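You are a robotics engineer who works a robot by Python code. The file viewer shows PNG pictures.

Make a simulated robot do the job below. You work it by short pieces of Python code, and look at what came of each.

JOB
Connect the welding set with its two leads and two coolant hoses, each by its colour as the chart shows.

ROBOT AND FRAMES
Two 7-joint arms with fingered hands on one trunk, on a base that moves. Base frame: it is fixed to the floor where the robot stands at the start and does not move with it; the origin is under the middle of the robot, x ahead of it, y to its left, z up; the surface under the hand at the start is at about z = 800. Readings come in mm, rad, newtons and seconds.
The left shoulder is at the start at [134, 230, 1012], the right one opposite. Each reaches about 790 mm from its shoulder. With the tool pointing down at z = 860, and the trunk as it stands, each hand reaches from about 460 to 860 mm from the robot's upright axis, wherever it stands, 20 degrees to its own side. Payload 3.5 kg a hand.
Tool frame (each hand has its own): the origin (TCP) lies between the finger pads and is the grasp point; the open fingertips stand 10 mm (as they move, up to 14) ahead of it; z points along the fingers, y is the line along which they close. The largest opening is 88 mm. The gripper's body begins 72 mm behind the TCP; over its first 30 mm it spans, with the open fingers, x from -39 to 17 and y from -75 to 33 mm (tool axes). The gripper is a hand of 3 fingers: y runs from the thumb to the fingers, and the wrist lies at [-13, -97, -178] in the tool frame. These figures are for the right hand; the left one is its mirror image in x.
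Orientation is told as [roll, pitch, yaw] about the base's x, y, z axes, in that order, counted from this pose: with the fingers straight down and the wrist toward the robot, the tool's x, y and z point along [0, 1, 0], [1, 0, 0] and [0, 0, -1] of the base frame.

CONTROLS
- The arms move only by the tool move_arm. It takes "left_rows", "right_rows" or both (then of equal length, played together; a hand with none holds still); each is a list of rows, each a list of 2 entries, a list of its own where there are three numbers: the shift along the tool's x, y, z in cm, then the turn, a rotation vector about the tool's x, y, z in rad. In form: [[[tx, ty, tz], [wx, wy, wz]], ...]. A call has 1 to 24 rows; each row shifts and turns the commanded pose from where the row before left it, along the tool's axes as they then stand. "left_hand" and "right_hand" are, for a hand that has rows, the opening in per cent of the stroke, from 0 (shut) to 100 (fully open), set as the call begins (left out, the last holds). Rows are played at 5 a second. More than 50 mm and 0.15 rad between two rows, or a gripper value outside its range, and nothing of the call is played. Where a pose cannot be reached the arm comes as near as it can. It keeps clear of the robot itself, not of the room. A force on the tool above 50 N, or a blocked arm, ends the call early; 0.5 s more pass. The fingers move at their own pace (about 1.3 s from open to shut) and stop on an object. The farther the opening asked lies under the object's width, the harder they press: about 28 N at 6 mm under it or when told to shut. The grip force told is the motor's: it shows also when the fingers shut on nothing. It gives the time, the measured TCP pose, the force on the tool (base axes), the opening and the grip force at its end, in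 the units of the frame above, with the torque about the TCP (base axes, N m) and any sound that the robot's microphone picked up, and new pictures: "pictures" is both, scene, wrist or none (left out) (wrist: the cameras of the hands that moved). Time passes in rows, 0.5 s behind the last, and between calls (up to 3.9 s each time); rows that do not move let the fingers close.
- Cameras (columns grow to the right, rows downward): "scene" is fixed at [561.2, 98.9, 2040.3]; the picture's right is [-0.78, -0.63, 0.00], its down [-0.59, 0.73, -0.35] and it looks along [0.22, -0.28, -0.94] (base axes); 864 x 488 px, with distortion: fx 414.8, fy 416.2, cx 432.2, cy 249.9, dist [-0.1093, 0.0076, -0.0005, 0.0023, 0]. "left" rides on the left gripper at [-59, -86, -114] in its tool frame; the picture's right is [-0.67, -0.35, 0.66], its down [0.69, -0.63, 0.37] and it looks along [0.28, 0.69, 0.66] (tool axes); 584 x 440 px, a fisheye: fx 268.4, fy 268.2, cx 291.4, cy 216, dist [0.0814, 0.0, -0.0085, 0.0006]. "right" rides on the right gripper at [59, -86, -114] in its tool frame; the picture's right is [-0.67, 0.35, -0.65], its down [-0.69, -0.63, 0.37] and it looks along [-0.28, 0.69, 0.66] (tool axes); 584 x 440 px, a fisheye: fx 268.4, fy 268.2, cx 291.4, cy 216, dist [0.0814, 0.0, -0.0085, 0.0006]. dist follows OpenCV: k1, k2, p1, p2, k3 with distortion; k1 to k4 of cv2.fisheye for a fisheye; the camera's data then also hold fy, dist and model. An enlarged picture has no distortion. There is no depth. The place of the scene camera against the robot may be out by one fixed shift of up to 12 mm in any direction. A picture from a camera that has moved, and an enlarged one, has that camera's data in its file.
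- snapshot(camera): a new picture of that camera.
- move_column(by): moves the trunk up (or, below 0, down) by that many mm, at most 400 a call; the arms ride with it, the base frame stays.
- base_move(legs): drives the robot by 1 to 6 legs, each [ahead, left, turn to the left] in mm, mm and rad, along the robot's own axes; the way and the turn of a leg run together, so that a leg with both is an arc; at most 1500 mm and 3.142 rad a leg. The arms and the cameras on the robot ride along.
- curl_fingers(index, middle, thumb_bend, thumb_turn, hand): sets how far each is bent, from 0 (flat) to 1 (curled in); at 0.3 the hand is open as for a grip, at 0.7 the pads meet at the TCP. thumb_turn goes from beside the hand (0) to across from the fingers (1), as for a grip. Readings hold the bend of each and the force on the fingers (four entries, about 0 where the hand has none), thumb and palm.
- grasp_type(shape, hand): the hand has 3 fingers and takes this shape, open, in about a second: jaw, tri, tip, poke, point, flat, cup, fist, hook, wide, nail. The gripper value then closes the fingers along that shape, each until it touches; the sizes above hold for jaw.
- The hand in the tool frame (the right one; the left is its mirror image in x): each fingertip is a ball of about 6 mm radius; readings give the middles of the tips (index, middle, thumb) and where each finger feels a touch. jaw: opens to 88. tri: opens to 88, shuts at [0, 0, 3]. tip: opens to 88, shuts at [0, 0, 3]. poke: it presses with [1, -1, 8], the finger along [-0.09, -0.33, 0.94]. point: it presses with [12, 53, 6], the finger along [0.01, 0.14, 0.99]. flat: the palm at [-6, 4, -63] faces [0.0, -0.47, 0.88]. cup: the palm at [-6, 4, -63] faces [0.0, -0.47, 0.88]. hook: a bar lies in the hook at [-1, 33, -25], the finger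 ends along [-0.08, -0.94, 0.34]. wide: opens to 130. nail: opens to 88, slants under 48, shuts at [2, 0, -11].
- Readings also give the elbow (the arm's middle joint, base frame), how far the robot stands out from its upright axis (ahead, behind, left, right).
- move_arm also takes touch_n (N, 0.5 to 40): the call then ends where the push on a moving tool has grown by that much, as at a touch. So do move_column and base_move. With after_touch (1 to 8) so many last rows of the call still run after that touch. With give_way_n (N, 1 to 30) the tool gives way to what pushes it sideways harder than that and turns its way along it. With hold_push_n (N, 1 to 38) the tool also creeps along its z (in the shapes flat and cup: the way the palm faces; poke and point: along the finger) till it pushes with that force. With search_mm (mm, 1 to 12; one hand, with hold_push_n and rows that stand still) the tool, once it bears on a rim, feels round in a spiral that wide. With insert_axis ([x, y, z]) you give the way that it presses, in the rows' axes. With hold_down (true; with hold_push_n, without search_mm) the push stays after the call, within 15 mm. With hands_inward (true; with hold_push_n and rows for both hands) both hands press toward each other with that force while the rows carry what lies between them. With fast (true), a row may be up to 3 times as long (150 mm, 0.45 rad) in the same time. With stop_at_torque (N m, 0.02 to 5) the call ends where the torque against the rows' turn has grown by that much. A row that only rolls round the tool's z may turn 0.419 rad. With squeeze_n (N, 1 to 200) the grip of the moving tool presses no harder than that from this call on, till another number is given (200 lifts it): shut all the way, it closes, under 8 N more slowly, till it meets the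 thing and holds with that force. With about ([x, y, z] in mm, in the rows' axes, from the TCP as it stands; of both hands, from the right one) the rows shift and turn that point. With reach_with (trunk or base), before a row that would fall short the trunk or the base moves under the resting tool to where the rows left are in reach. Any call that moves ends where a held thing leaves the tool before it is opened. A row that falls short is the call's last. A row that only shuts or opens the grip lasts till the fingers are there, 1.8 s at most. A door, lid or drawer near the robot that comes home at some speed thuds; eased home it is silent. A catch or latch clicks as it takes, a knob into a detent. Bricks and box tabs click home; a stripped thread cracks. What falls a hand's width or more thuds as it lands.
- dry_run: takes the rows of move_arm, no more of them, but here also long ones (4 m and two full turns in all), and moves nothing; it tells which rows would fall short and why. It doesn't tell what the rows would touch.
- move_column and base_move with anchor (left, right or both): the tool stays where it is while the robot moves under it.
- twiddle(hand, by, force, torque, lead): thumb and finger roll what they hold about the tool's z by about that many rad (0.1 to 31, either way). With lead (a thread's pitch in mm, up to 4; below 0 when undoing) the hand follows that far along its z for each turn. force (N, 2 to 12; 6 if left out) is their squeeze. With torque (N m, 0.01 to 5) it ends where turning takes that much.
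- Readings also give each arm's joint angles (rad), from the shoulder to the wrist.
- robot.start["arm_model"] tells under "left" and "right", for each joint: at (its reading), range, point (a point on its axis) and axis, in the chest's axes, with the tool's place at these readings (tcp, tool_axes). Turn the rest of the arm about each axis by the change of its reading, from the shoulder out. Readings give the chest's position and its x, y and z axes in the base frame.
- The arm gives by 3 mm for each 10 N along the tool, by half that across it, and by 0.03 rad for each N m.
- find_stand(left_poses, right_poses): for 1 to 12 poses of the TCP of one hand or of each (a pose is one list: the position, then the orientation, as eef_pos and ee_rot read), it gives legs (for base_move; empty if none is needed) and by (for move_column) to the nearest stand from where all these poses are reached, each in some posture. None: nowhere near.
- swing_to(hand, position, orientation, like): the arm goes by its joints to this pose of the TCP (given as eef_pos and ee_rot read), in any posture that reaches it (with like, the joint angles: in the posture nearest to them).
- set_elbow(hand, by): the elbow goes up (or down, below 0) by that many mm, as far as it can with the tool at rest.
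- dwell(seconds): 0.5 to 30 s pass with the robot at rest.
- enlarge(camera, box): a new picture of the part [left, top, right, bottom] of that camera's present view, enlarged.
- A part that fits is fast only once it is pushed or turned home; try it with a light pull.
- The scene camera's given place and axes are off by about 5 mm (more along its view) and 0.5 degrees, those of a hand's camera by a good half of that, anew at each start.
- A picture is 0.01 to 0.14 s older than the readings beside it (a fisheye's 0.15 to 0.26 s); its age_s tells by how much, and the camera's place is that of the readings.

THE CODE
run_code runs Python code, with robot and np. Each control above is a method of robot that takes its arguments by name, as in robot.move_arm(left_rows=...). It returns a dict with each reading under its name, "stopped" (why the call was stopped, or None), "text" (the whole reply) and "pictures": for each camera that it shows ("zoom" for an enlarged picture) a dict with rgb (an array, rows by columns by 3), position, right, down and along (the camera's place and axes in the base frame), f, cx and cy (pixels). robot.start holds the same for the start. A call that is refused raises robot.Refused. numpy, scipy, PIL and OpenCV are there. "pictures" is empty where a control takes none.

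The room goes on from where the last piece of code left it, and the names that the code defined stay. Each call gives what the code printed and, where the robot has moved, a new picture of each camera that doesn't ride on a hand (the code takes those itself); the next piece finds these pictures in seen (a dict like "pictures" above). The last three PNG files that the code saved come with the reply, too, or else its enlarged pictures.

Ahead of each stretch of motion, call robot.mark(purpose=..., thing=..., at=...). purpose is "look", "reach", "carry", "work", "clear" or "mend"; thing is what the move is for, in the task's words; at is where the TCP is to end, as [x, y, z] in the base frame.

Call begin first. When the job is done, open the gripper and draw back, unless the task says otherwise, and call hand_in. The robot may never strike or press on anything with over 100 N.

Request:
begin()

```text
The code runs in /workdir/runs/start0.
t: 0.0
left_eef_pos: [467.0, 17.2, 1054.2]
left_ee_rot: [0.001, 0.001, 0.0]
left_wrist_force: [0.3, -0.8, 0.5]
left_wrist_torque: [0.01, 0.05, 0.0]
left_finger_gap: 88.0
left_gripper_force: 0.0
left_shape: jaw
left_bend: [0.3, 0.3, 0.3, 0.97]
left_finger forces: [0.0, 0.0, 0.1, 0.1, 0.0, 0.0]
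left_fingertips: [[-5.7, 48.1, 2.0], [8.8, 49.7, 2.2], [0.4, -50.3, 1.4]]
left_joint angles: [2.532, 0.944, -1.328, 1.953, 2.306, -1.99, 2.224]
left_elbow: [353.5, 317.3, 1202.1]
right_eef_pos: [343.4, -320.8, 1120.8]
right_ee_rot: [0.0, 0.0, -0.001]
right_wrist_force: [0.0, 1.0, 0.5]
right_wrist_torque: [0.01, 0.02, 0.04]
right_finger_gap: 87.4
right_gripper_force: 0.0
right_shape: jaw
right_bend: [0.3, 0.3, 0.3, 0.97]
right_finger forces: [0.0, 0.0, 0.0, 0.0, 0.0, 0.0]
right_fingertips: [[4.5, 49.2, 1.8], [-8.7, 50.3, 2.9], [-0.1, -50.4, 0.4]]
right_joint angles: [1.395, 2.566, -0.276, 2.105, 2.864, -1.634, 0.962]
right_elbow: [10.6, -442.7, 1174.8]
trunk travel left (down, up): [-89.0, 365.0]
robot x, y, heading: [-0.4, 0.9, -0.001]
stands out: [531.0, 243.0, 371.0, 521.0]
chest position: [76.5, -1.4, 995.8]
chest axes: [[0.9384, 0.0003, -0.3454], [0.0, 1.0, 0.0009], [0.3454, -0.0009, 0.9384]]
at 0 s; pictures: scene
```

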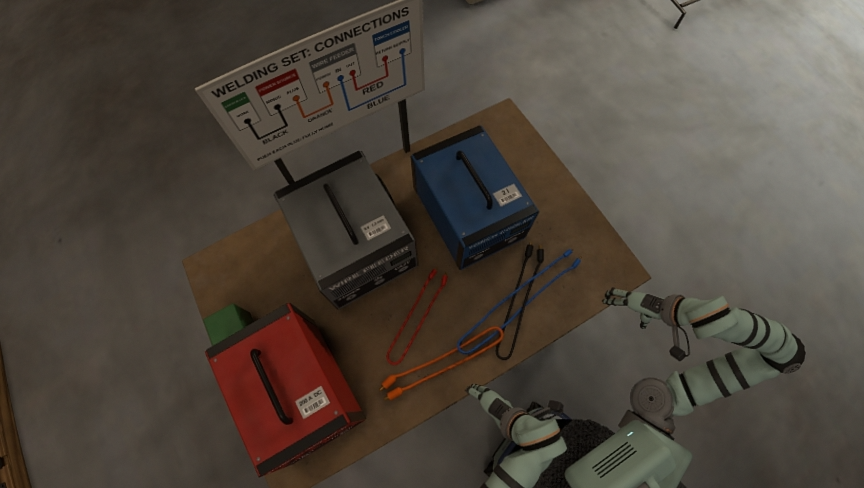

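```python
from PIL import Image
import cv2, os
print(robot.start.keys())
print(robot.start['arm_model'])
def save(p,name,scale=1):
    im=Image.fromarray(p['rgb'].astype(np.uint8))
    if scale!=1: im=im.resize((int(im.width*scale),int(im.height*scale)),Image.LANCZOS)
    im.save(name)
r=robot.enlarge(camera='scene',box=[190,0,440,180]); p=r['pictures']['zoom']; print({k:v for k,v in p.items() if k!='rgb'}, p['rgb'].shape); save(p,'chart.png')
r=robot.snapshot(camera='left'); pl=r['pictures']['left']; save(pl,'l.png',1.5); print({k:v for k,v in pl.items() if k!='rgb'})
r=robot.snapshot(camera='right'); pr=r['pictures']['right']; save(pr,'r.png',1.5)
```

```text
dict_keys(['stopped', 'text', 't', 'left_eef_pos', 'left_ee_rot', 'left_wrist_force', 'left_wrist_torque', 'left_finger_gap', 'left_gripper_force', 'left_shape', 'left_bend', 'left_finger forces', 'left_fingertips', 'left_joint angles', 'left_elbow', 'right_eef_pos', 'right_ee_rot', 'right_wrist_force', 'right_wrist_torque', 'right_finger_gap', 'right_gripper_force', 'right_shape', 'right_bend', 'right_finger forces', 'right_fingertips', 'right_joint angles', 'right_elbow', 'trunk travel left (down, up)', 'robot x, y, heading', 'stands out', 'chest position', 'chest axes', 'pictures', 'arm_model'])
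{'left': {'at': [2.53282, 0.9444, -1.3282, 1.95233, 2.30558, -1.98985, 2.22268], 'range': [[-1.15192, 2.96706], [-0.40143, 2.56563], [-2.56563, 2.56563], [0.03491, 2.51327], [-2.86234, 2.86234], [-2.86234, 2.86234], [-3.00197, 3.00197]], 'point': [[36.4, 173.9, 0.2], [47.7, 230.6, 34.8], [88.8, 265.0, 107.5], [188.5, 318.6, 287.7], [198.1, 227.5, 316.3], [189.5, 33.4, 323.0], [235.8, 33.4, 293.3]], 'axis': [[0.0007, -0.9556, -0.2947], [-0.8223, -0.1682, 0.5436], [-0.4546, -0.3806, -0.8053], [0.8805, -0.0551, -0.4709], [0.0441, 0.9984, -0.0344], [-0.7924, 0.5252, -0.3102], [-0.8419, 0.0007, 0.5396]], 'slides': [False, False, False, False, False, False, False], 'tcp': [342.2, 20.6, 190.0], 'tool_axes': [[0.0002, 1.0, -0.0009], [0.9376, 0.0001, 0.3477], [0.3477, -0.001, -0.9376]]}, 'right': {'at': [1.39399, 2.56563, -0.27559, 2.10522, 2.86443, -1.63363, 0.96237], 'range': [[-1.15192, 2.96706], [-0.40143, 2.56563], [-2.56563, 2.56563], [0.03491, 2.51327], [-2.86234, 2.86234], [-2.86234, 2.86234], [-3.00197, 3.00197]], 'point': [[36.3, -172.1, 0.5], [55.8, -234.6, 16.3], [-1.2, -297.9, 46.4], [-123.6, -442.5, 143.2], [-75.2, -417.6, 222.2], [49.6, -331.0, 343.5], [95.9, -331.0, 313.9]], 'axis': [[-0.0013, -0.9551, 0.2964], [-0.1727, -0.2917, -0.9408], [-0.6316, -0.7001, 0.333], [-0.6803, 0.7065, 0.195], [0.6417, 0.4456, 0.6243], [0.8037, -0.4958, 0.3291], [0.8422, -0.0016, -0.5392]], 'slides': [False, False, False, False, False, False, False], 'tcp': [202.3, -318.6, 210.5], 'tool_axes': [[0.0014, 1.0, -0.0007], [0.9375, -0.0011, 0.3481], [0.3481, -0.0012, -0.9375]]}}
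{'position': array([ 561.2,   98.9, 2040.3]), 'right': array([-0.7784, -0.6277,  0.    ]), 'down': array([-0.5869,  0.7278, -0.3548]), 'along': array([ 0.2227, -0.2762, -0.935 ]), 'f': 991.5, 'cx': 741.5, 'cy': 653.3, 'age_s': 0.036} (486, 864, 3)
{'position': array([ 382.9,  -40.2, 1167.6]), 'right': array([-0.349 , -0.6697, -0.6555]), 'down': array([-0.6311,  0.6851, -0.3638]), 'along': array([ 0.6928,  0.2868, -0.6617]), 'f': 268.4, 'cx': 291.4, 'cy': 216.0, 'fy': 268.2, 'dist': array([ 0.0814,  0.    , -0.0085,  0.0006]), 'model': 'fisheye', 'age_s': 0.17}
at 0 s; pictures: chart.png, l.png, r.png
```

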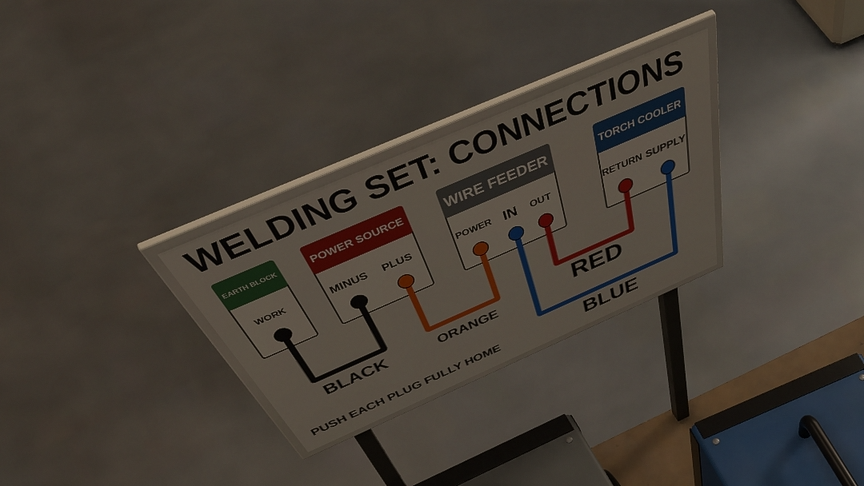

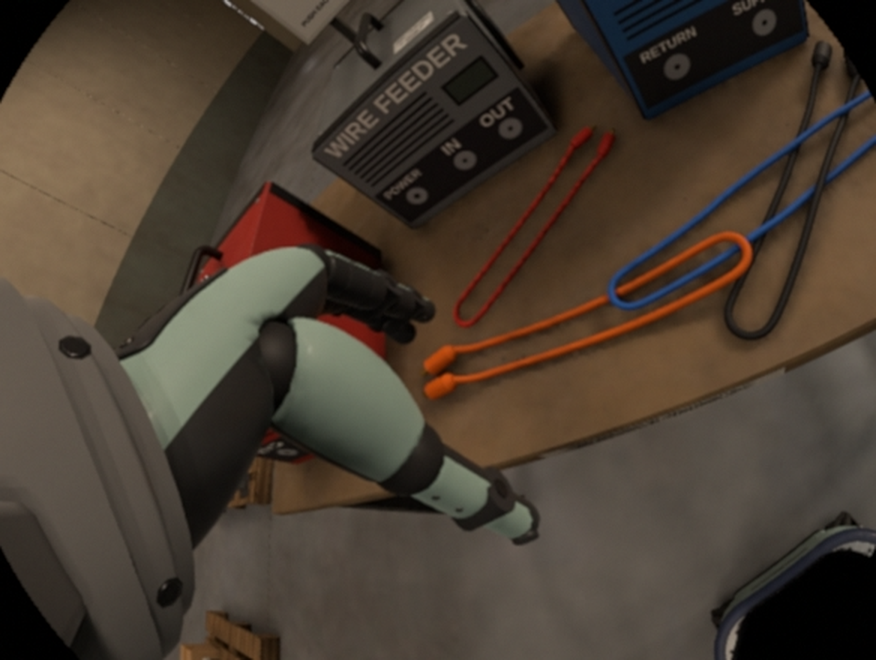

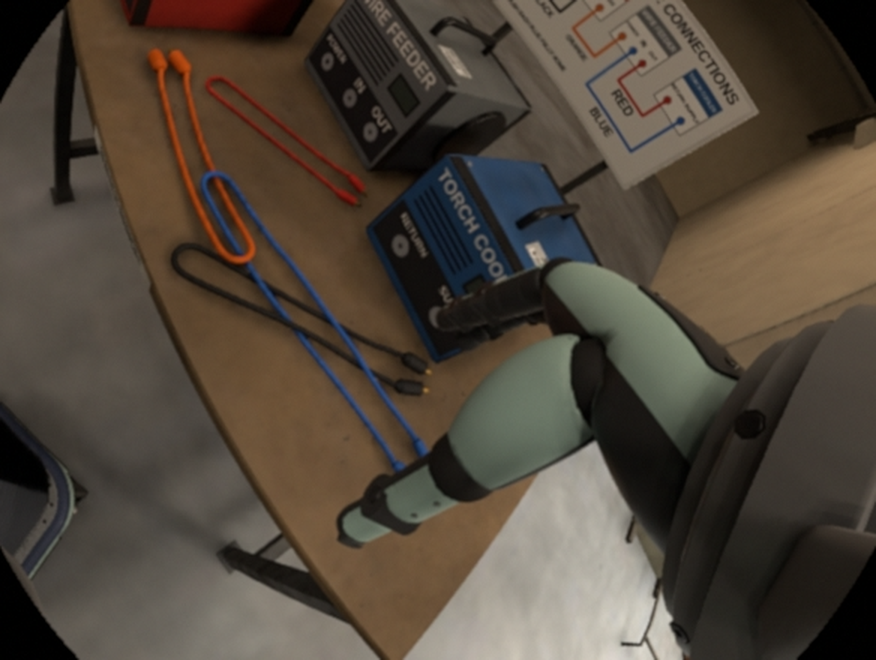

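```python
def zoom(cam,box,name=None,gain=1.0):
    r=robot.enlarge(camera=cam,box=box); p=r['pictures']['zoom']
    if name:
        im=np.clip(255*(p['rgb']/255.)**(1/gain),0,255).astype(np.uint8)
        Image.fromarray(im).save(name)
    return p
z1=zoom('scene',[180,270,400,488],'z1.png',1.6)
z2=zoom('scene',[360,220,600,410],'z2.png',1.6)
z3=zoom('scene',[310,225,460,320],'z3.png',1.6)
for z in (z1,z2,z3): print(z['rgb'].shape,z['f'],z['cx'],z['cy'])
```

```text
(486, 864, 3) 836.6 745.0 -40.4
(486, 864, 3) 1031.8 308.2 75.2
(486, 864, 3) 2101.2 675.7 127.0
at 0 s; pictures: z1.png, z2.png, z3.png
```

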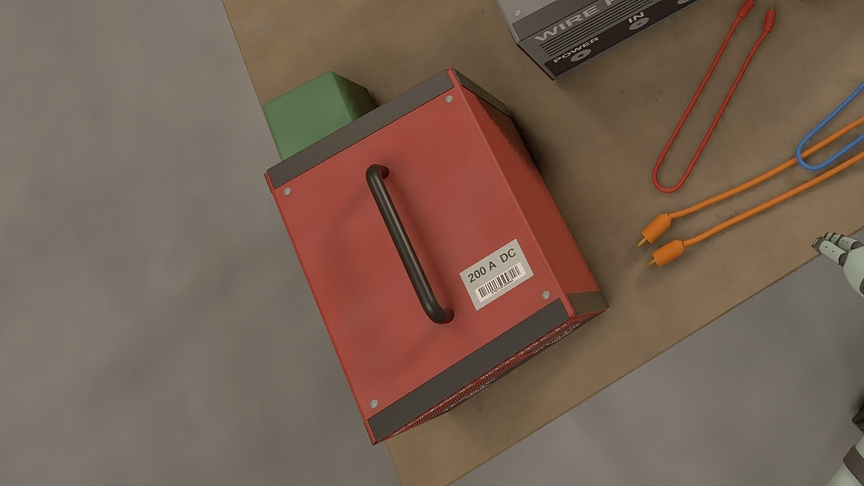

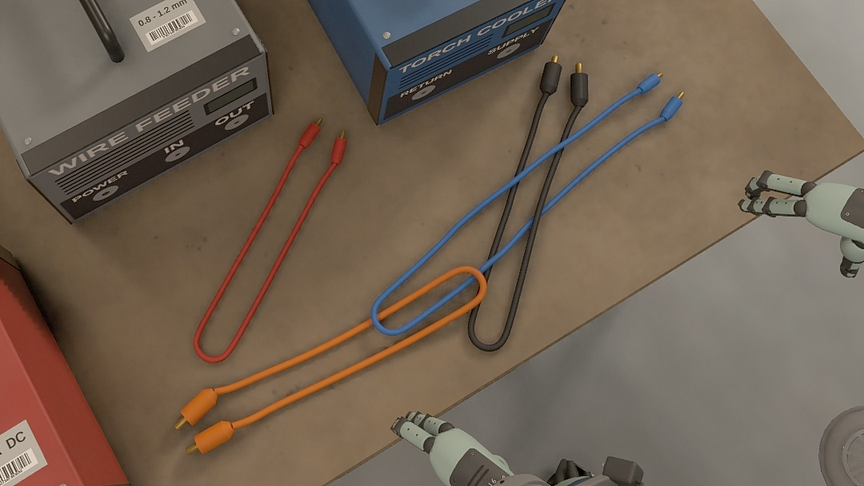

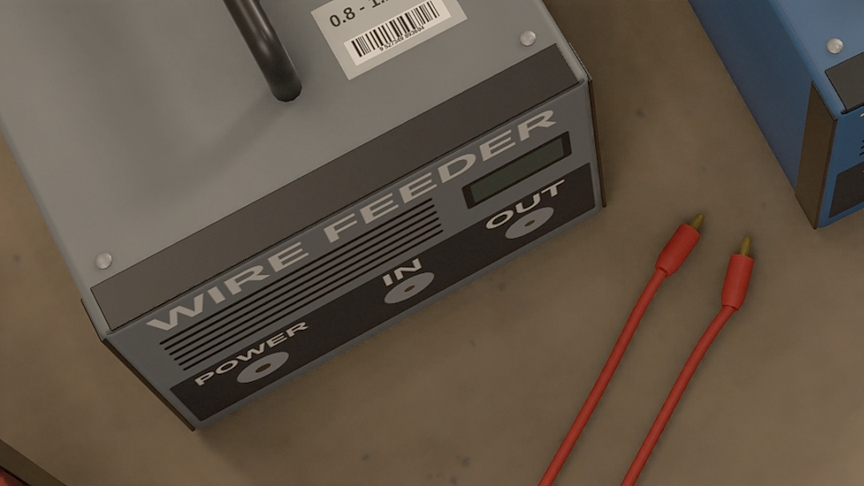

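```python
from scipy.spatial.transform import Rotation as Rot
np.set_printoptions(precision=3,suppress=True,linewidth=150)
S0=robot.start['pictures']['scene']
print({k:v for k,v in S0.items() if k!='rgb'})
def camR(p): return np.array([p['right'],p['down'],p['along']],float).T
def ray(p,uv):
    uv=np.atleast_2d(np.array(uv,float))
    K=np.array([[p['f'],0,p['cx']],[0,p.get('fy',p['f']),p['cy']],[0,0,1.]])
    if p.get('model')=='fisheye':
        n=cv2.fisheye.undistortPoints(uv.reshape(-1,1,2),K,np.array(p['dist'],float)).reshape(-1,2)
    elif 'dist' in p and p['dist'] is not None:
        n=cv2.undistortPointsIter(uv.reshape(-1,1,2),K,np.array(p['dist'],float),None,None,(3,100,1e-9)).reshape(-1,2)
    else:
        n=(uv-[p['cx'],p['cy']])/[K[0,0],K[1,1]]
    d=np.c_[n,np.ones(len(n))]@camR(p).T
    return d/np.linalg.norm(d,axis=1,keepdims=True)
def onz(p,uv,z):
    d=ray(p,uv); o=np.array(p['position'],float)
    P=o+d*((z-o[2])/d[:,2])[:,None]
    return P if len(P)>1 else P[0]
def onplane(p,uv,p0,n):
    d=ray(p,uv); o=np.array(p['position'],float); n=np.array(n,float)
    P=o+d*(((np.array(p0)-o)@n)/(d@n))[:,None]
    return P if len(P)>1 else P[0]
def proj(p,P):
    P=np.atleast_2d(np.array(P,float)); c=(P-np.array(p['position'],float))@camR(p)
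    fx,fy=p['f'],p.get('fy',p['f'])
    if p.get('model')=='fisheye':
        r=np.hypot(c[:,0],c[:,1]); th=np.arctan2(r,c[:,2]); k=p['dist']
        td=th*(1+k[0]*th**2+k[1]*th**4+k[2]*th**6+k[3]*th**8)
        x=c[:,0]/np.maximum(r,1e-9)*td; y=c[:,1]/np.maximum(r,1e-9)*td
    else:
        x=c[:,0]/c[:,2]; y=c[:,1]/c[:,2]
        if 'dist' in p and p['dist'] is not None:
            k1,k2,p1,p2,k3=p['dist']; r2=x*x+y*y; g=1+k1*r2+k2*r2**2+k3*r2**3
            x,y=x*g+2*p1*x*y+p2*(r2+2*x*x), y*g+p1*(r2+2*y*y)+2*p2*x*y
    return np.c_[fx*x+p['cx'],fy*y+p['cy']]
def tri(obs):
    A=np.zeros((3,3)); b=np.zeros(3); L=[]
    for p,uv in obs:
        d=ray(p,uv)[0]; o=np.array(p['position'],float); M=np.eye(3)-np.outer(d,d); A+=M; b+=M@o; L.append((M,o))
    X=np.linalg.solve(A,b)
    return X,[round(float(np.linalg.norm(M@(X-o))),1) for M,o in L]
def topmap(p,z,xr,yr,s,name,gain=1.6,grid=100):
    # picture up = +x, picture left = +y
    xs=np.arange(xr[1],xr[0],-1/s); ys=np.arange(yr[1],yr[0],-1/s)
    Y,X=np.meshgrid(ys,xs); uv=proj(p,np.c_[X.ravel(),Y.ravel(),np.full(X.size,z)]).astype(np.float32)
    im=cv2.remap(p['rgb'].astype(np.uint8),uv[:,0].reshape(X.shape),uv[:,1].reshape(X.shape),cv2.INTER_CUBIC)
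    im=np.ascontiguousarray((255*(im/255.)**(1/gain)).astype(np.uint8))
    if grid:
        for x in range(int(np.ceil(xr[0]/grid)*grid),int(xr[1]),grid):
            v=int((xr[1]-x)*s); cv2.line(im,(0,v),(im.shape[1],v),(255,255,0),1); cv2.putText(im,str(x),(2,v-2),0,0.4,(255,255,255),1)
        for y in range(int(np.ceil(yr[0]/grid)*grid),int(yr[1]),grid):
            u=int((yr[1]-y)*s); cv2.line(im,(u,0),(u,im.shape[0]),(255,255,0),1); cv2.putText(im,str(y),(u+2,12),0,0.4,(255,255,255),1)
    if name: Image.fromarray(im).save(name)
    return im
zall=zoom('scene',[150,80,680,488])
topmap(zall,800,(200,1400),(-800,900),0.7,'top.png')
```

```text
{'position': array([ 561.2,   98.9, 2040.3]), 'right': array([-0.778, -0.628,  0.   ]), 'down': array([-0.587,  0.728, -0.355]), 'along': array([ 0.223, -0.276, -0.935]), 'f': 414.8, 'cx': 432.2, 'cy': 249.9, 'fy': 416.2, 'dist': array([-0.109,  0.008, -0.001,  0.002,  0.   ]), 'model': 'radial', 'age_s': 0.036}
at 0 s; pictures: top.png
```

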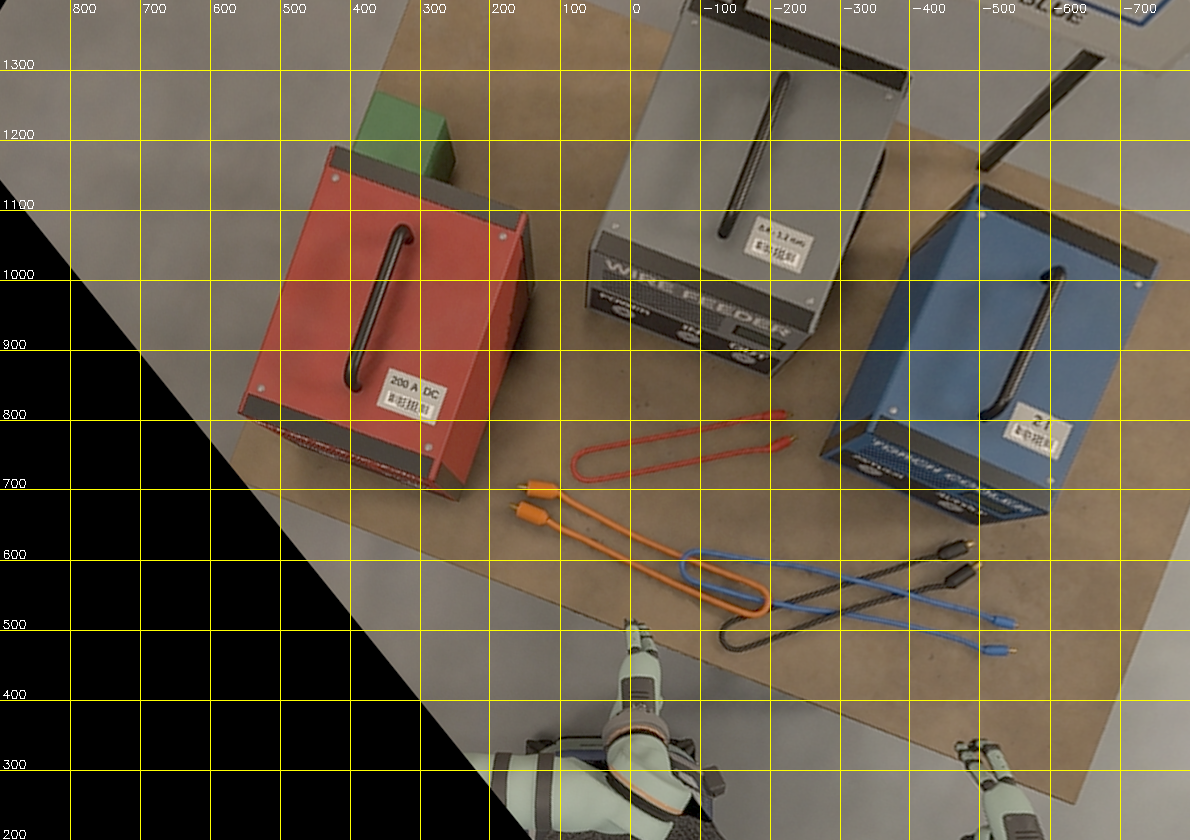

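```python
g1=zoom('scene',[185,280,305,360],'g1.png',1.8)
g2=zoom('scene',[245,400,385,488],'g2.png',1.8)
g3=zoom('left',[100,100,300,340],'g3.png',1.6)
```

```text
at 0 s; pictures: g1.png, g2.png, g3.png
```

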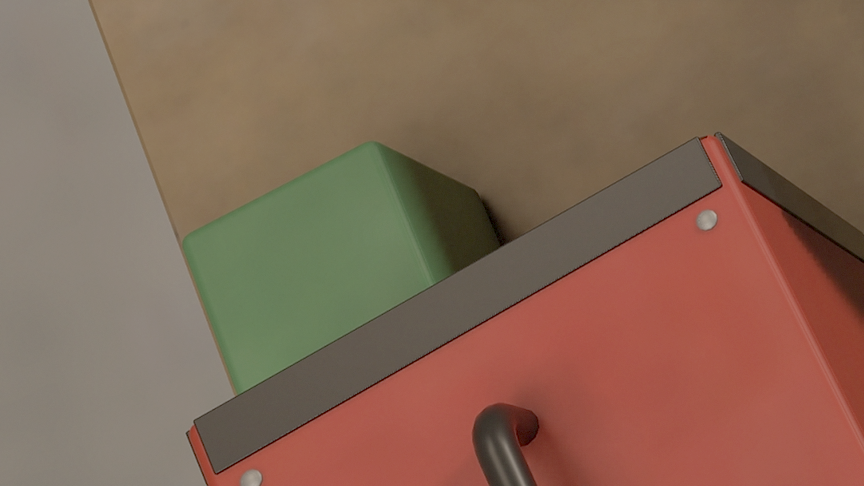

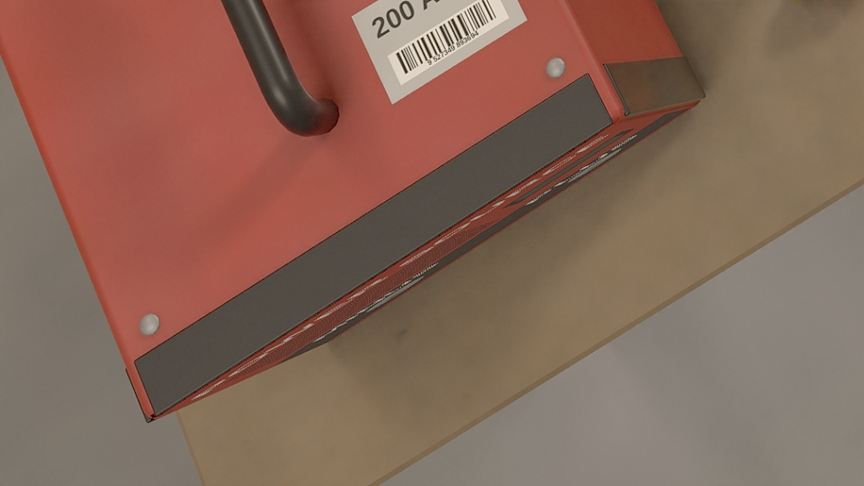

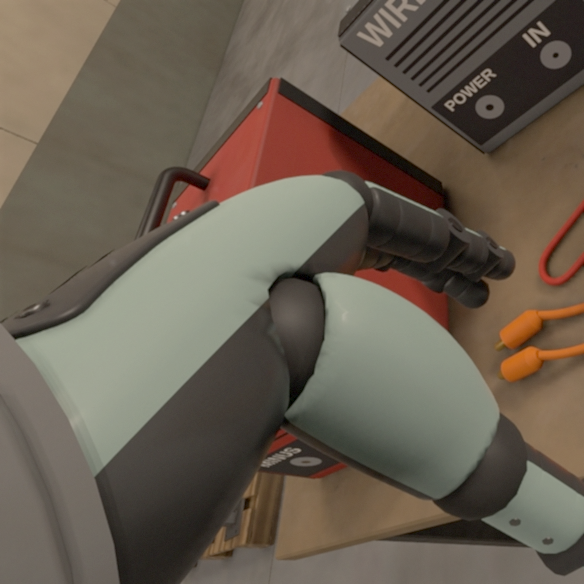

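```python
c1=zoom('scene',[445,270,545,365],'c1.png',1.7)
c2=zoom('left',[390,90,584,240],'c2.png',1.5)
c3=zoom('right',[100,100,300,320],'c3.png',1.5)
```

```text
at 0 s; pictures: c1.png, c2.png, c3.png
```

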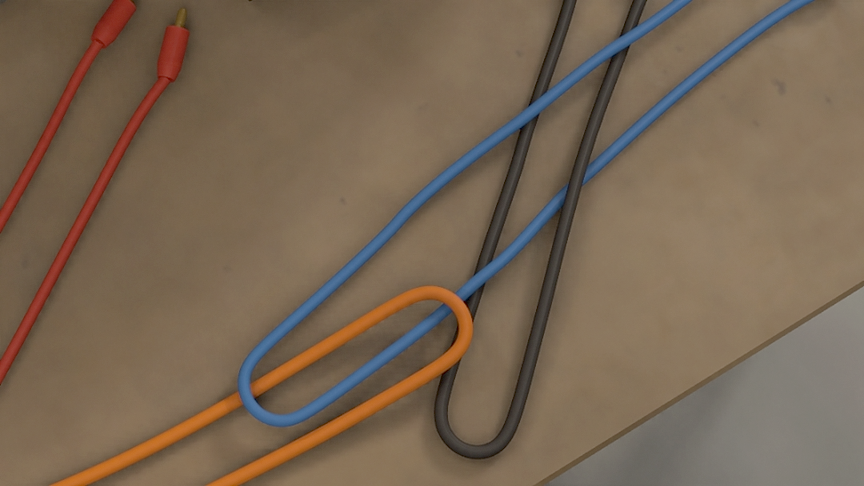

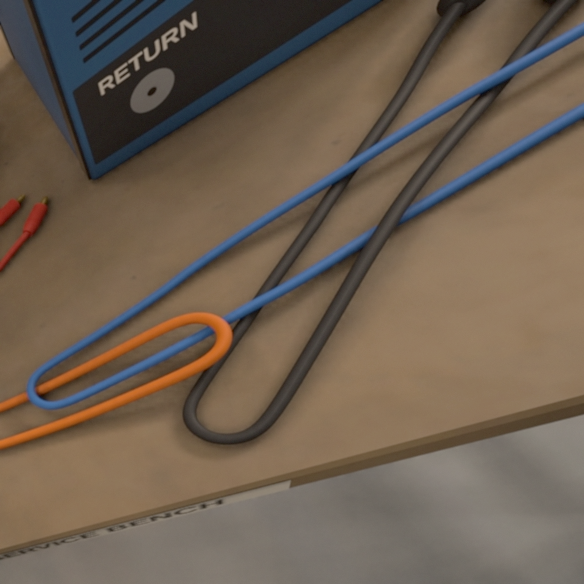

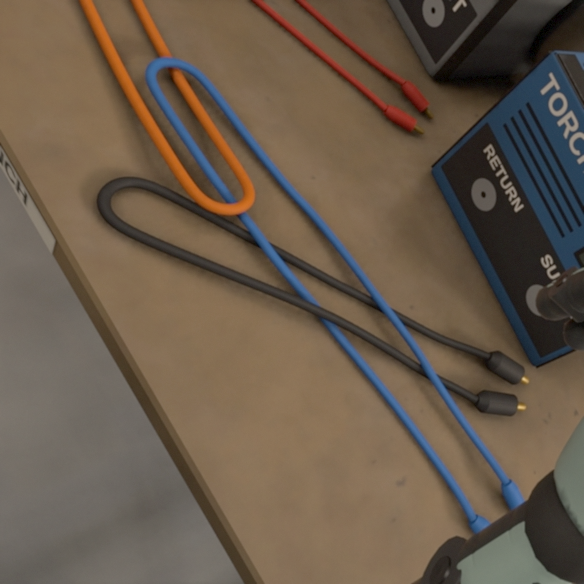

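```python
LF=zoom('left',[255,40,385,160],'a1.png',1.5)
LC=zoom('left',[410,0,560,100],'a2.png',1.5)
RF=zoom('right',[190,15,320,235],'a3.png',1.5)
for z in (LF,LC,RF): print(z['rgb'].shape,{k:v for k,v in z.items() if k!='rgb'})
```

```text
(584, 584, 3) {'position': array([ 382.9,  -40.2, 1167.6]), 'right': array([-0.349, -0.67 , -0.655]), 'down': array([-0.631,  0.685, -0.364]), 'along': array([ 0.693,  0.287, -0.662]), 'f': 1042.9, 'cx': 159.5, 'cy': 801.6, 'age_s': 0.17}
(584, 584, 3) {'position': array([ 382.9,  -40.2, 1167.6]), 'right': array([-0.349, -0.67 , -0.655]), 'down': array([-0.631,  0.685, -0.364]), 'along': array([ 0.693,  0.287, -0.662]), 'f': 350.7, 'cx': -168.3, 'cy': 752.0, 'age_s': 0.17}
(584, 584, 3) {'position': array([ 256.7, -260.9, 1236.8]), 'right': array([ 0.348, -0.67 ,  0.656]), 'down': array([-0.63 , -0.685, -0.366]), 'along': array([ 0.694, -0.286, -0.661]), 'f': 588.7, 'cx': 391.2, 'cy': 540.6, 'age_s': 0.158}
at 0 s; pictures: a1.png, a2.png, a3.png
```

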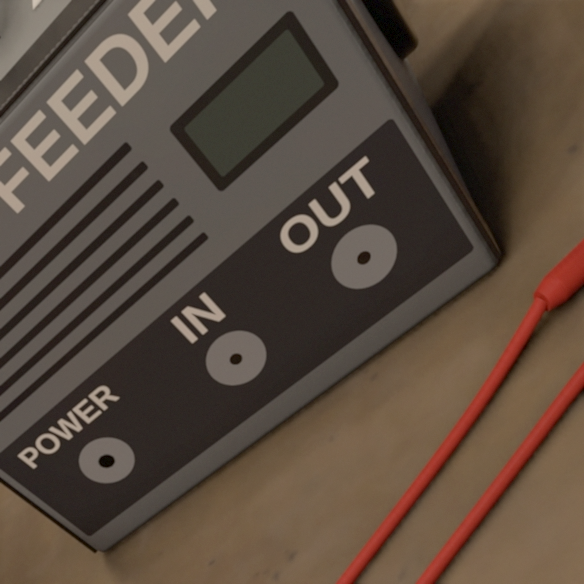

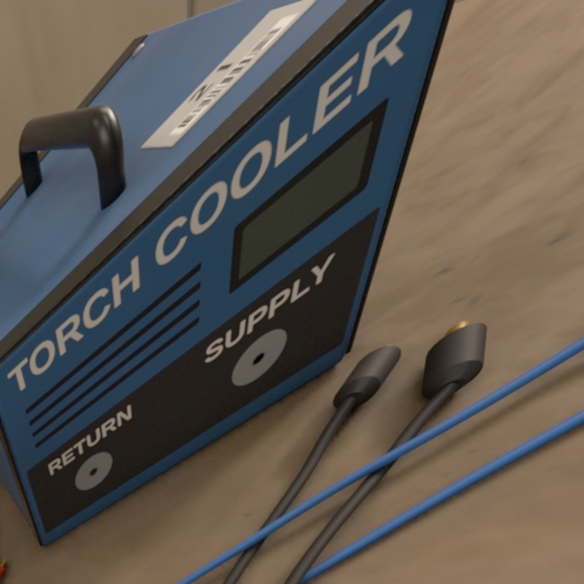

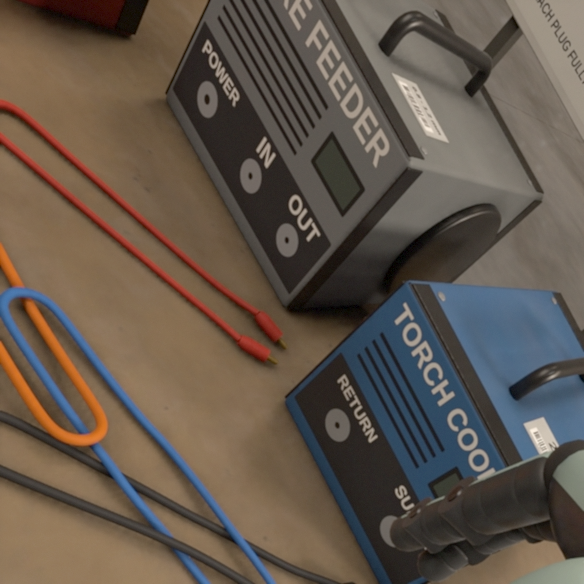

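```python
SC=zoom('scene',[450,215,594,296],'a1.png',1.8)
SO=zoom('scene',[340,345,460,420],'a2.png',1.8)
SB=zoom('scene',[505,232,595,282],'a3.png',1.8)
def darkspot(p,uv,r=7):
    g=p['rgb'].astype(float).mean(2); u,v=int(round(uv[0])),int(round(uv[1]))
    w=g[v-r:v+r+1,u-r:u+r+1]; t=(np.percentile(w,80)+w.min())/2
    from scipy import ndimage as ni
    lab,n=ni.label(w<t); k=lab[np.unravel_index(np.argmin(w+0.5*np.hypot(*np.mgrid[-r:r+1,-r:r+1])*3),w.shape)]
    m=(lab==k)*(t-w); yy,xx=np.mgrid[-r:r+1,-r:r+1]
    return (u+(m*xx).sum()/m.sum(), v+(m*yy).sum()/m.sum())
obs={'POWER':[(z3,(263,368)),(LF,(106,461)),(RF,(206,99))],
'IN':[(z3,(409,288)),(LF,(236,358)),(RF,(250,176))],
'OUT':[(z3,(530,223)),(LF,(364,258)),(RF,(287,240))],
'RETURN':[(z2,(424,93)),(LC,(93,471)),(RF,(337,425))],
'SUPPLY':[(z2,(508,51)),(LC,(259,358))],
'feedBL':[(z3,(196,431)),(LF,(101,551)),(RF,(167,96))],
'feedBR':[(z3,(604,207)),(LF,(499,262)),(RF,(288,309))],
'coolBL':[(z3,(817,228)),(LC,(43,545)),(RF,(286,400))],
'feedTR':[(z3,(590,80)),(RF,(411,157))],
'redtip1':[(z3,(702,214)),(RF,(285,348))],
'redtip2':[(z3,(748,236)),(RF,(277,363))],
}
for k,o in obs.items():
    print(k,*tri(o), 'pairs', *[tri([o[i],o[j]])[0].round(0) for i in range(len(o)) for j in range(i+1,len(o))])
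```

```text
POWER [932.731  17.421 860.62 ] [2.7, 1.6, 2.9] pairs [933.  17. 862.] [933.  17. 859.] [929.  18. 862.]
IN [899.497 -70.958 859.662] [3.0, 1.7, 2.9] pairs [900. -72. 861.] [900. -72. 858.] [897. -70. 860.]
OUT [ 870.781 -145.234  859.257] [3.4, 1.9, 2.4] pairs [ 871. -146.  860.] [ 870. -146.  859.] [ 871. -144.  859.]
RETURN [ 718.873 -315.975  858.035] [4.6, 2.6, 3.4] pairs [ 720. -318.  859.] [ 718. -317.  858.] [ 719. -314.  857.]
SUPPLY [ 672.631 -429.784  854.368] [2.7, 2.7] pairs [ 673. -430.  854.]
feedBL [953.738  65.237 811.821] [0.8, 0.6, 1.1] pairs [954.  65. 813.] [954.  65. 811.] [952.  65. 813.]
feedBR [ 856.149 -192.6    808.099] [3.4, 3.0, 1.0] pairs [ 856. -193.  809.] [ 855. -194.  809.] [ 862. -191.  803.]
coolBL [ 745.319 -264.025  808.463] [3.7, 2.6, 2.6] pairs [ 746. -265.  810.] [ 744. -265.  808.] [ 747. -263.  806.]
feedTR [ 853.379 -190.258 1024.255] [3.3, 3.3] pairs [ 853. -190. 1024.]
redtip1 [ 804.399 -226.249  808.081] [4.4, 4.4] pairs [ 804. -226.  808.]
redtip2 [ 773.166 -232.491  810.671] [4.1, 4.1] pairs [ 773. -232.  811.]
at 0 s; pictures: a1.png, a2.png, a3.png
```

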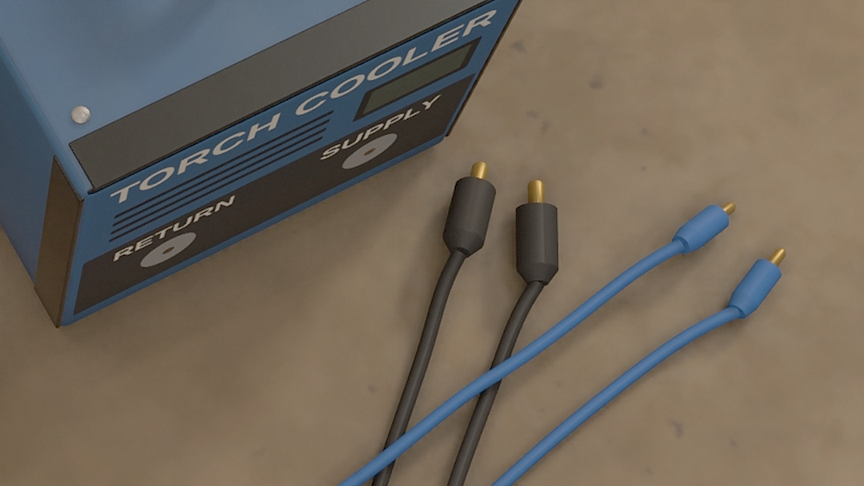

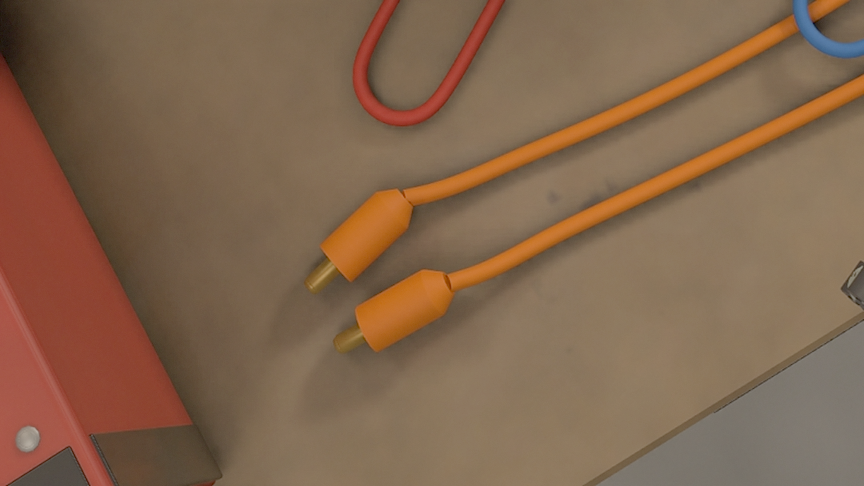

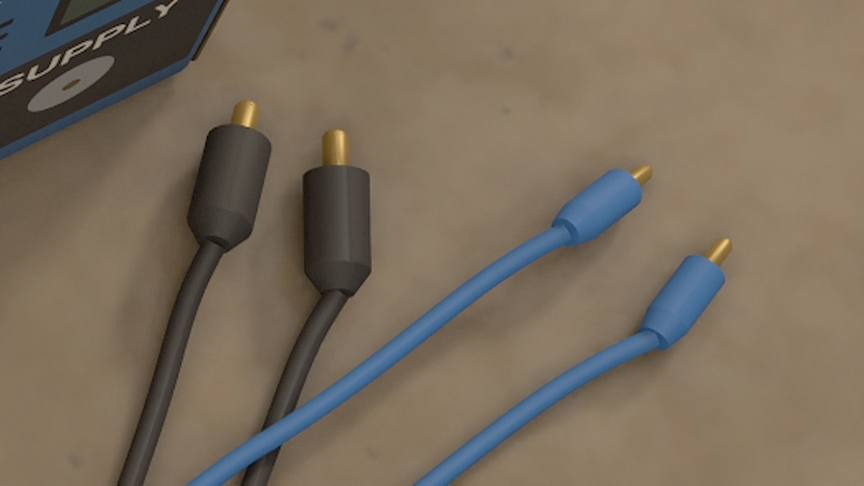

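```python
h1=zoom('scene',[590,270,730,370],'a1.png',1.8)
h2=zoom('scene',[450,365,670,488],'a2.png',2.2)
h3=zoom('scene',[0,200,400,488],'a3.png',1.6)
```

```text
at 0 s; pictures: a1.png, a2.png, a3.png
```

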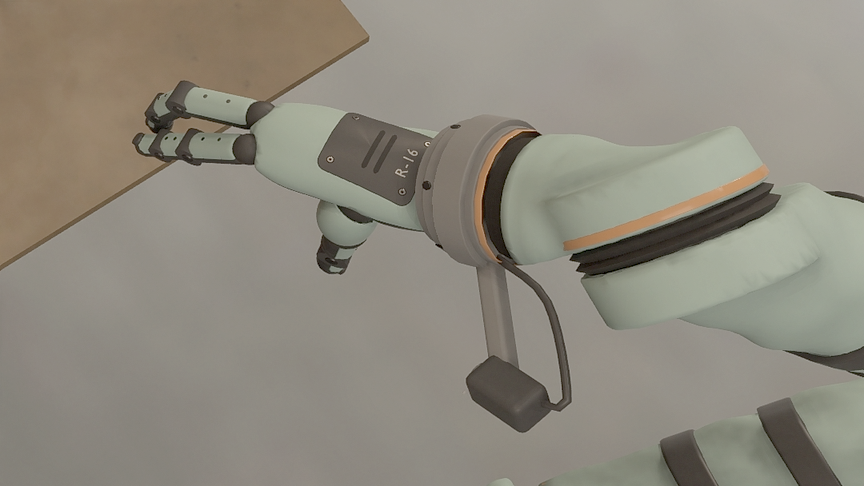

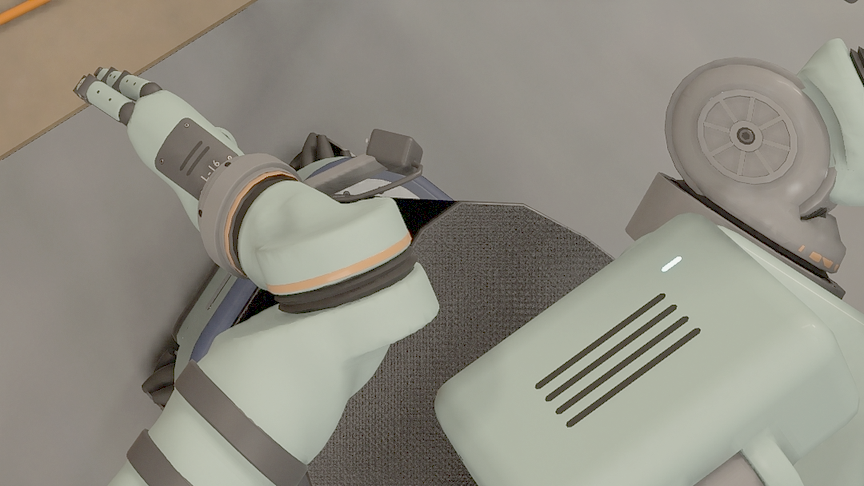

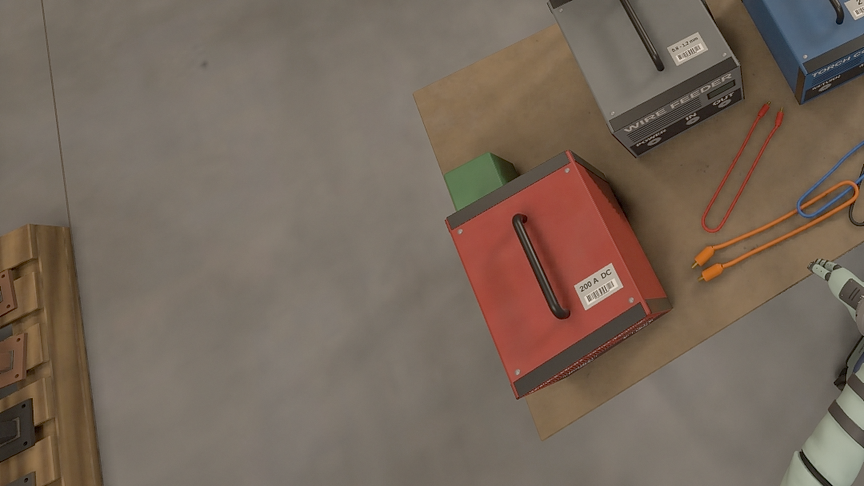

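```python
ZT=802.
cFL=onz(h3,(543,439),ZT); cBL=onz(h3,(414,95),ZT); cFR=onz(h1,(369,38),ZT); cBR=onz(S0,(510,99),ZT)
print('table',cFL,cBL,cFR,cBR)
dv=cFL-cFR; TH=np.arctan2(dv[1],dv[0])-np.pi/2; print('theta',np.degrees(TH), np.degrees(np.arctan2(*(cBL-cFL)[1::-1])))
U=np.array([np.cos(TH),np.sin(TH),0]); V=np.array([-np.sin(TH),np.cos(TH),0]); Z=np.array([0,0,1.])
def uv(P): P=np.array(P,float); return np.stack([P@U,P@V,P[...,2]],-1)
def xy(q): q=np.array(q,float); return q[...,0:1]*U+q[...,1:2]*V+q[...,2:3]*Z
for n,c in zip('FL BL FR BR'.split(),(cFL,cBL,cFR,cBR)): print(n,uv(c))
def vert(p,uvtop,B):
    d=ray(p,uvtop)[0]; o=np.array(p['position']); t=((B[:2]-o[:2])@d[:2])/(d[:2]@d[:2]); return o+t*d
b=onz(g2,(704,99),808); t=vert(g2,(622,120),b); print('PS FR',uv(b),uv(t)); HPS=t[2]
for n,p,px in [('PS FL',g2,(150,422)),('PS BL',g1,(187,431)),('PS BR',g1,(718,133))]: print(n,uv(onz(p,px,HPS)))
b=onz(g1,(480,192),ZT); t=vert(g1,(375,141),b); print('green BR',uv(b),uv(t)); print('green BL',uv(onz(g1,(182,238),t[2])), 'last visible',uv(onz(g1,(235,394),t[2])),uv(onz(g1,(435,284),t[2])))
b=onz(SC,(57,326),808); t=vert(SC,(84,194),b); print('cool FL',uv(b),uv(t), 'FR',uv(onz(SC,(446,139),808)))
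for k,o in obs.items(): print(k,uv(tri(o)[0]))
print('pallet',uv(onz(h3,(70,228),100)),uv(onz(h3,(103,486),100)))
print('base wheels',onz(h2,(318,135),80),onz(h2,(145,390),80),onz(h2,(190,320),200))
print('cam box',[onz(h1,q,1237) for q in [(466,388),(492,357),(548,395),(522,432)]])
plug0={'B_U':(SB,(651,168),(565,237),810),'B_L':(SB,(728,239),(655,340),810),'K1':(SB,(248,100),(214,246),813),'K2':(SB,(336,130),(337,293),813),'O1':(SO,(309,290),(407,197),813),'O2':(SO,(335,347),(449,281),813),'R1':(z3,(702,214),(662,272),810),'R2':(z3,(748,236),(730,309),810)}
for k,(p,a,b,z) in plug0.items():
    A=onz(p,a,z);B=onz(p,b,z); print(k,A,B,'len',np.linalg.norm(A-B).round(1),'ang',np.degrees(np.arctan2(*(A-B)[1::-1])).round(1),uv((A+B)/2))
```

```text
table [719.992 574.015 802.   ] [1471.854  284.2    802.   ] [ 250.102 -632.447  802.   ] [1009.226 -923.986  802.   ]
theta -21.2798115059581 -21.079767989720338
FL [462.579 796.18  802.   ]
BL [1268.359  798.993  802.   ]
FR [ 462.579 -498.558  802.   ]
BR [1275.752 -494.717  802.   ]
PS FR [544.451 476.535 808.   ] [ 543.644  476.788 1055.883]
PS FL [ 536.542  708.405 1055.883]
PS BL [ 857.288  719.171 1055.883]
PS BR [ 864.643  483.296 1055.883]
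green BR [995.231 653.724 802.   ] [994.904 654.187 921.794]
green BL [995.726 750.164 921.794] last visible [912.868 752.078 921.794] [915.028 653.345 921.794]
cool FL [792.555  21.721 808.   ] [ 792.368   21.513 1002.046] FR [ 778.693 -217.693  808.   ]
POWER [862.814 354.742 860.62 ]
IN [863.921 260.328 859.662]
OUT [864.12  180.695 859.257]
RETURN [784.534 -33.537 858.035]
SUPPLY [ 782.749 -156.368  854.368]
feedBL [865.036 406.922 811.821]
feedBR [867.675 131.247 808.099]
coolBL [790.323  24.47  808.463]
feedTR [ 864.244  132.425 1024.255]
redtip1 [831.665  81.112 808.081]
redtip2 [804.828  63.96  810.671]
pallet [1825.182 2243.544  100.   ] [ 979.252 2242.09   100.   ]
base wheels [ 208.082 -198.231   80.   ] [209.665 176.392  80.   ] [233.042  80.914 200.   ]
cam box [array([ 254.465, -263.274, 1237.   ]), array([ 251.826, -281.801, 1237.   ]), array([ 226.355, -282.264, 1237.   ]), array([ 228.02 , -261.644, 1237.   ])]
B_U [ 503.853 -550.668  810.   ] [ 513.148 -511.206  810.   ] len 40.5 ang -103.3 [ 666.52 -310.19  810.  ]
B_L [ 470.022 -545.062  810.   ] [ 470.09  -498.999  810.   ] len 46.1 ang -90.1 [ 627.464 -315.844  810.   ]
K1 [ 624.06  -484.113  813.   ] [ 603.282 -433.001  813.   ] len 55.2 ang -67.9 [ 738.251 -204.577  813.   ]
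K2 [ 594.63  -493.741  813.   ] [ 561.865 -444.959  813.   ] len 58.8 ang -56.1 [ 709.16 -227.49  813.  ]
O1 [701.952 161.791 813.   ] [693.728 103.265 813.   ] len 59.1 ang 82.0 [602.164 376.754 813.   ]
O2 [676.745 172.649 813.   ] [655.049 119.001 813.   ] len 57.9 ang 68.0 [567.572 377.552 813.   ]
R1 [ 805.6  -230.05  810.  ] [ 801.333 -185.61   810.   ] len 44.6 ang -84.5 [824.112  97.936 810.   ]
R2 [ 774.728 -236.668  810.   ] [ 754.521 -193.322  810.   ] len 47.8 ang -65.0 [790.518  77.164 810.   ]
at 0 s; pictures: none, as the robot has not moved
```

```python
AM=robot.start['arm_model']
R0=np.array([[0,1,0],[1,0,0],[0,0,-1.]]).T
def e2R(e): return Rot.from_euler('xyz',e).as_matrix()@R0
def R2e(R): return Rot.from_matrix(R@R0.T).as_euler('xyz')
def rv(w): return Rot.from_rotvec(w).as_matrix()
def lg(R): return Rot.from_matrix(R).as_rotvec()
def unit(v): v=np.array(v,float); return v/np.linalg.norm(v)
def rodr(a,t):
    K=np.array([[0,-a[2],a[1]],[a[2],0,-a[0]],[-a[1],a[0],0]]); return np.eye(3)+np.sin(t)*K+(1-np.cos(t))*K@K
MOD={h:dict(at=np.array(AM[h]['at']),rng=np.array(AM[h]['range']),pt=np.array(AM[h]['point']),ax=np.array([unit(a) for a in AM[h]['axis']]),tcp=np.array(AM[h]['tcp']),R=Rot.from_matrix(np.array(AM[h]['tool_axes']).T).as_matrix()) for h in AM}
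def fk(h,q,ch):
    m=MOD[h]; R=ch[1].copy(); t=ch[0].copy(); pts=[];axs=[]
    for i in range(7):
        pts.append(R@m['pt'][i]+t); axs.append(R@m['ax'][i])
        Ri=rodr(m['ax'][i],q[i]-m['at'][i]); t=t+R@(m['pt'][i]-Ri@m['pt'][i]); R=R@Ri
    return R@m['tcp']+t,R@m['R'],np.array(pts),np.array(axs)
def chest(r): return (np.array(r['chest position'],float),np.array(r['chest axes'],float).T)
CH0=chest(robot.start)
def ik(h,q,ch,P,R,it=60,center=0.0):
    m=MOD[h]; q=np.array(q,float); lo,hi=m['rng'].T
    for k in range(it):
        p,Rc,pts,axs=fk(h,q,ch); e=np.r_[(P-p)/200,lg(R@Rc.T)]
        if np.linalg.norm(e)<1e-3 and (center==0 or k>5): break
        J=np.r_[np.cross(axs,p-pts).T/200,axs.T]
        e=e*min(1,0.4/max(np.linalg.norm(e),1e-9))
        free=np.ones(7,bool)
        for _ in range(3):
            Jf=J*free; Ji=Jf.T@np.linalg.inv(Jf@Jf.T+1e-3*np.eye(6)); dq=Ji@e
            if center and k<it-10:
                x=(q-(lo+hi)/2)/((hi-lo)/2); dq=dq+(np.diag(free*1.)-Ji@Jf)@(-center*x**5)
            bad=((q+dq<lo)|(q+dq>hi))&free
            if not bad.any(): break
            free&=~bad
        q=np.clip(q+dq,lo,hi)
    p,Rc,pts,axs=fk(h,q,ch)
    return q,np.linalg.norm(P-p),np.linalg.norm(lg(R@Rc.T)),pts
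def stand(u,v,hd=0.,ch=CH0):
    Rz=rodr(Z,TH+hd); return (Rz@ch[0]+xy([u,v,0]),Rz@ch[1])
def pin_t(h,side,a):
    s=(1 if h=='right' else -1)*side   # side=+1: pin on the camera side
    return np.array([s*np.cos(a),0,np.sin(a)])
def gR(h,side,a,d,roll=0.):
    d=unit(d); up=unit(Z-d*(d@Z)); s=(1 if h=='right' else -1)*side
    z=d*np.sin(a)-up*np.cos(a); x=s*(d*np.cos(a)+up*np.sin(a)); R=np.array([x,np.cross(z,x),z]).T
    return rodr(d,roll)@R
def hd(deg): return np.array([np.cos(np.radians(deg)),np.sin(np.radians(deg)),0])
for h in ('left','right'): print(fk(h,robot.start[h+'_joint angles'],CH0)[0],robot.start[h+'_eef_pos'])
a1=np.radians(27); a2=np.radians(38)
T={'right':[('R2',xy([783,70,813]),gR('right',-1,a1,hd(-65))),('RETURN',xy([765,-33,858]),gR('right',-1,a1,U)),
('R1',xy([824,105,813]),gR('right',-1,a1,hd(-85))),('OUT',xy([845,180,858]),gR('right',-1,a1,U)),
('B_U',xy([667,-305,813]),gR('right',-1,a1,hd(-103))),('IN',xy([845,260,858]),gR('right',-1,a1,U)),
('B_L',xy([627,-310,813]),gR('right',-1,a1,hd(-90))),('SUPPLY',xy([765,-156,858]),gR('right',-1,a1,U))],
'left':[('O1',xy([604,370,815]),gR('left',-1,a1,hd(82))),('POWER',xy([840,355,858]),gR('left',-1,a1,U,0.5)),
('O2',xy([567,370,815]),gR('left',-1,a1,hd(68))),('PLUS',xy([520,535,858]),gR('left',-1,a1,U)),
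('K2',xy([704,-222,815]),gR('left',1,a2,hd(-56)))]}
rng=np.random.default_rng(0)
def sols(h,ch,P,R,n=25):
    out=[]; lo,hi=MOD[h]['rng'].T
    for i in range(n):
        q,ep,er,pts=ik(h,lo+(hi-lo)*rng.random(7),ch,P,R,it=80,center=0.2)
        if ep<1 and er<0.01: out.append((q,pts))
    return out
for su,sv in [(150,80)]:
    ch=stand(su,sv)
    for h in T:
        q=np.array(robot.start[h+'_joint angles'])
        for n,P,R in T[h]:
            p0,Rc,_,_=fk(h,q,ch); w=lg(R@Rc.T); mx=0
            for s in np.linspace(0,1,15)[1:]:
                q,ep,er,pts=ik(h,q,ch,p0+(P-p0)*s+Z*60*np.sin(np.pi*s),rv(w*s)@Rc,center=0.1); mx=max(mx,ep)
            print(h,n,q.round(2),'err',round(ep,1),round(er,2),'max',round(mx,1),'elbow',uv(pts[3]).round(0),'wrist',uv(pts[5]).round(0))
```

```text
[ 463.055   19.051 1055.46 ] [467.0, 17.2, 1054.2]
[ 338.95  -320.359 1123.396] [343.4, -320.8, 1120.8]
right R2 [-0.62  2.55  1.33  2.1   1.57 -0.99  0.92] err 186.9 0.15 max 186.9 elbow [ 448. -317. 1158.] wrist [ 558.  -57. 1103.]
right RETURN [-0.99  2.57  1.31  1.68  2.32 -0.56 -0.93] err 11.8 0.04 max 11.8 elbow [ 478. -329. 1095.] wrist [ 682. -141. 1021.]
right R1 [-0.61  2.57  0.99  2.04  1.05 -0.6   1.34] err 185.4 0.46 max 185.4 elbow [ 452. -317. 1153.] wrist [ 601. -103. 1033.]
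right OUT [-0.89  2.57  1.42  1.88  1.76 -0.38 -0.34] err 201.9 0.27 max 201.9 elbow [ 473. -324. 1114.] wrist [ 629.  -88. 1065.]
right B_U [-0.48  2.13  0.6   2.19  1.17 -1.14  1.32] err 0.0 0.0 max 0.0 elbow [ 366. -413. 1110.] wrist [ 561. -250.  977.]
right IN [-0.86  2.52  1.35  1.98  1.54 -0.21 -0.19] err 269.6 0.36 max 269.6 elbow [ 463. -334. 1117.] wrist [ 609.  -95. 1052.]
right B_L [-0.39  1.77  0.59  2.33  1.16 -1.13  0.89] err 0.0 0.0 max 0.0 elbow [ 294. -455. 1046.] wrist [ 512. -280.  977.]
right SUPPLY [-0.99  2.39  1.22  1.56  2.72 -0.76 -1.35] err 0.0 0.0 max 0.0 elbow [ 442. -370. 1092.] wrist [ 695. -253. 1022.]
left O1 [ 2.06  1.42 -1.81  2.49  1.69 -2.09  2.33] err 0.0 0.0 max 0.0 elbow [ 467.  539. 1089.] wrist [526. 280. 979.]
left POWER [ 1.73  1.17 -1.18  1.38  2.   -1.46 -0.79] err 0.0 0.0 max 0.0 elbow [ 521.  502. 1025.] wrist [ 771.  361. 1049.]
left O2 [ 0.98  1.26 -0.5   2.51  1.99 -2.72  2.14] err 26.4 0.12 max 26.4 elbow [433. 570. 922.] wrist [516. 303. 988.]
left PLUS [-0.32  1.17  1.01  1.98  2.65 -1.83 -1.03] err 0.0 0.0 max 9.1 elbow [186. 605. 914.] wrist [ 451.  632. 1022.]
left K2 [-0.53  2.56  1.17  2.17  1.63 -0.61  2.54] err 345.1 0.84 max 345.1 elbow [ 442.  472. 1169.] wrist [ 548.  221. 1079.]
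at 0 s; pictures: none, as the robot has not moved
```

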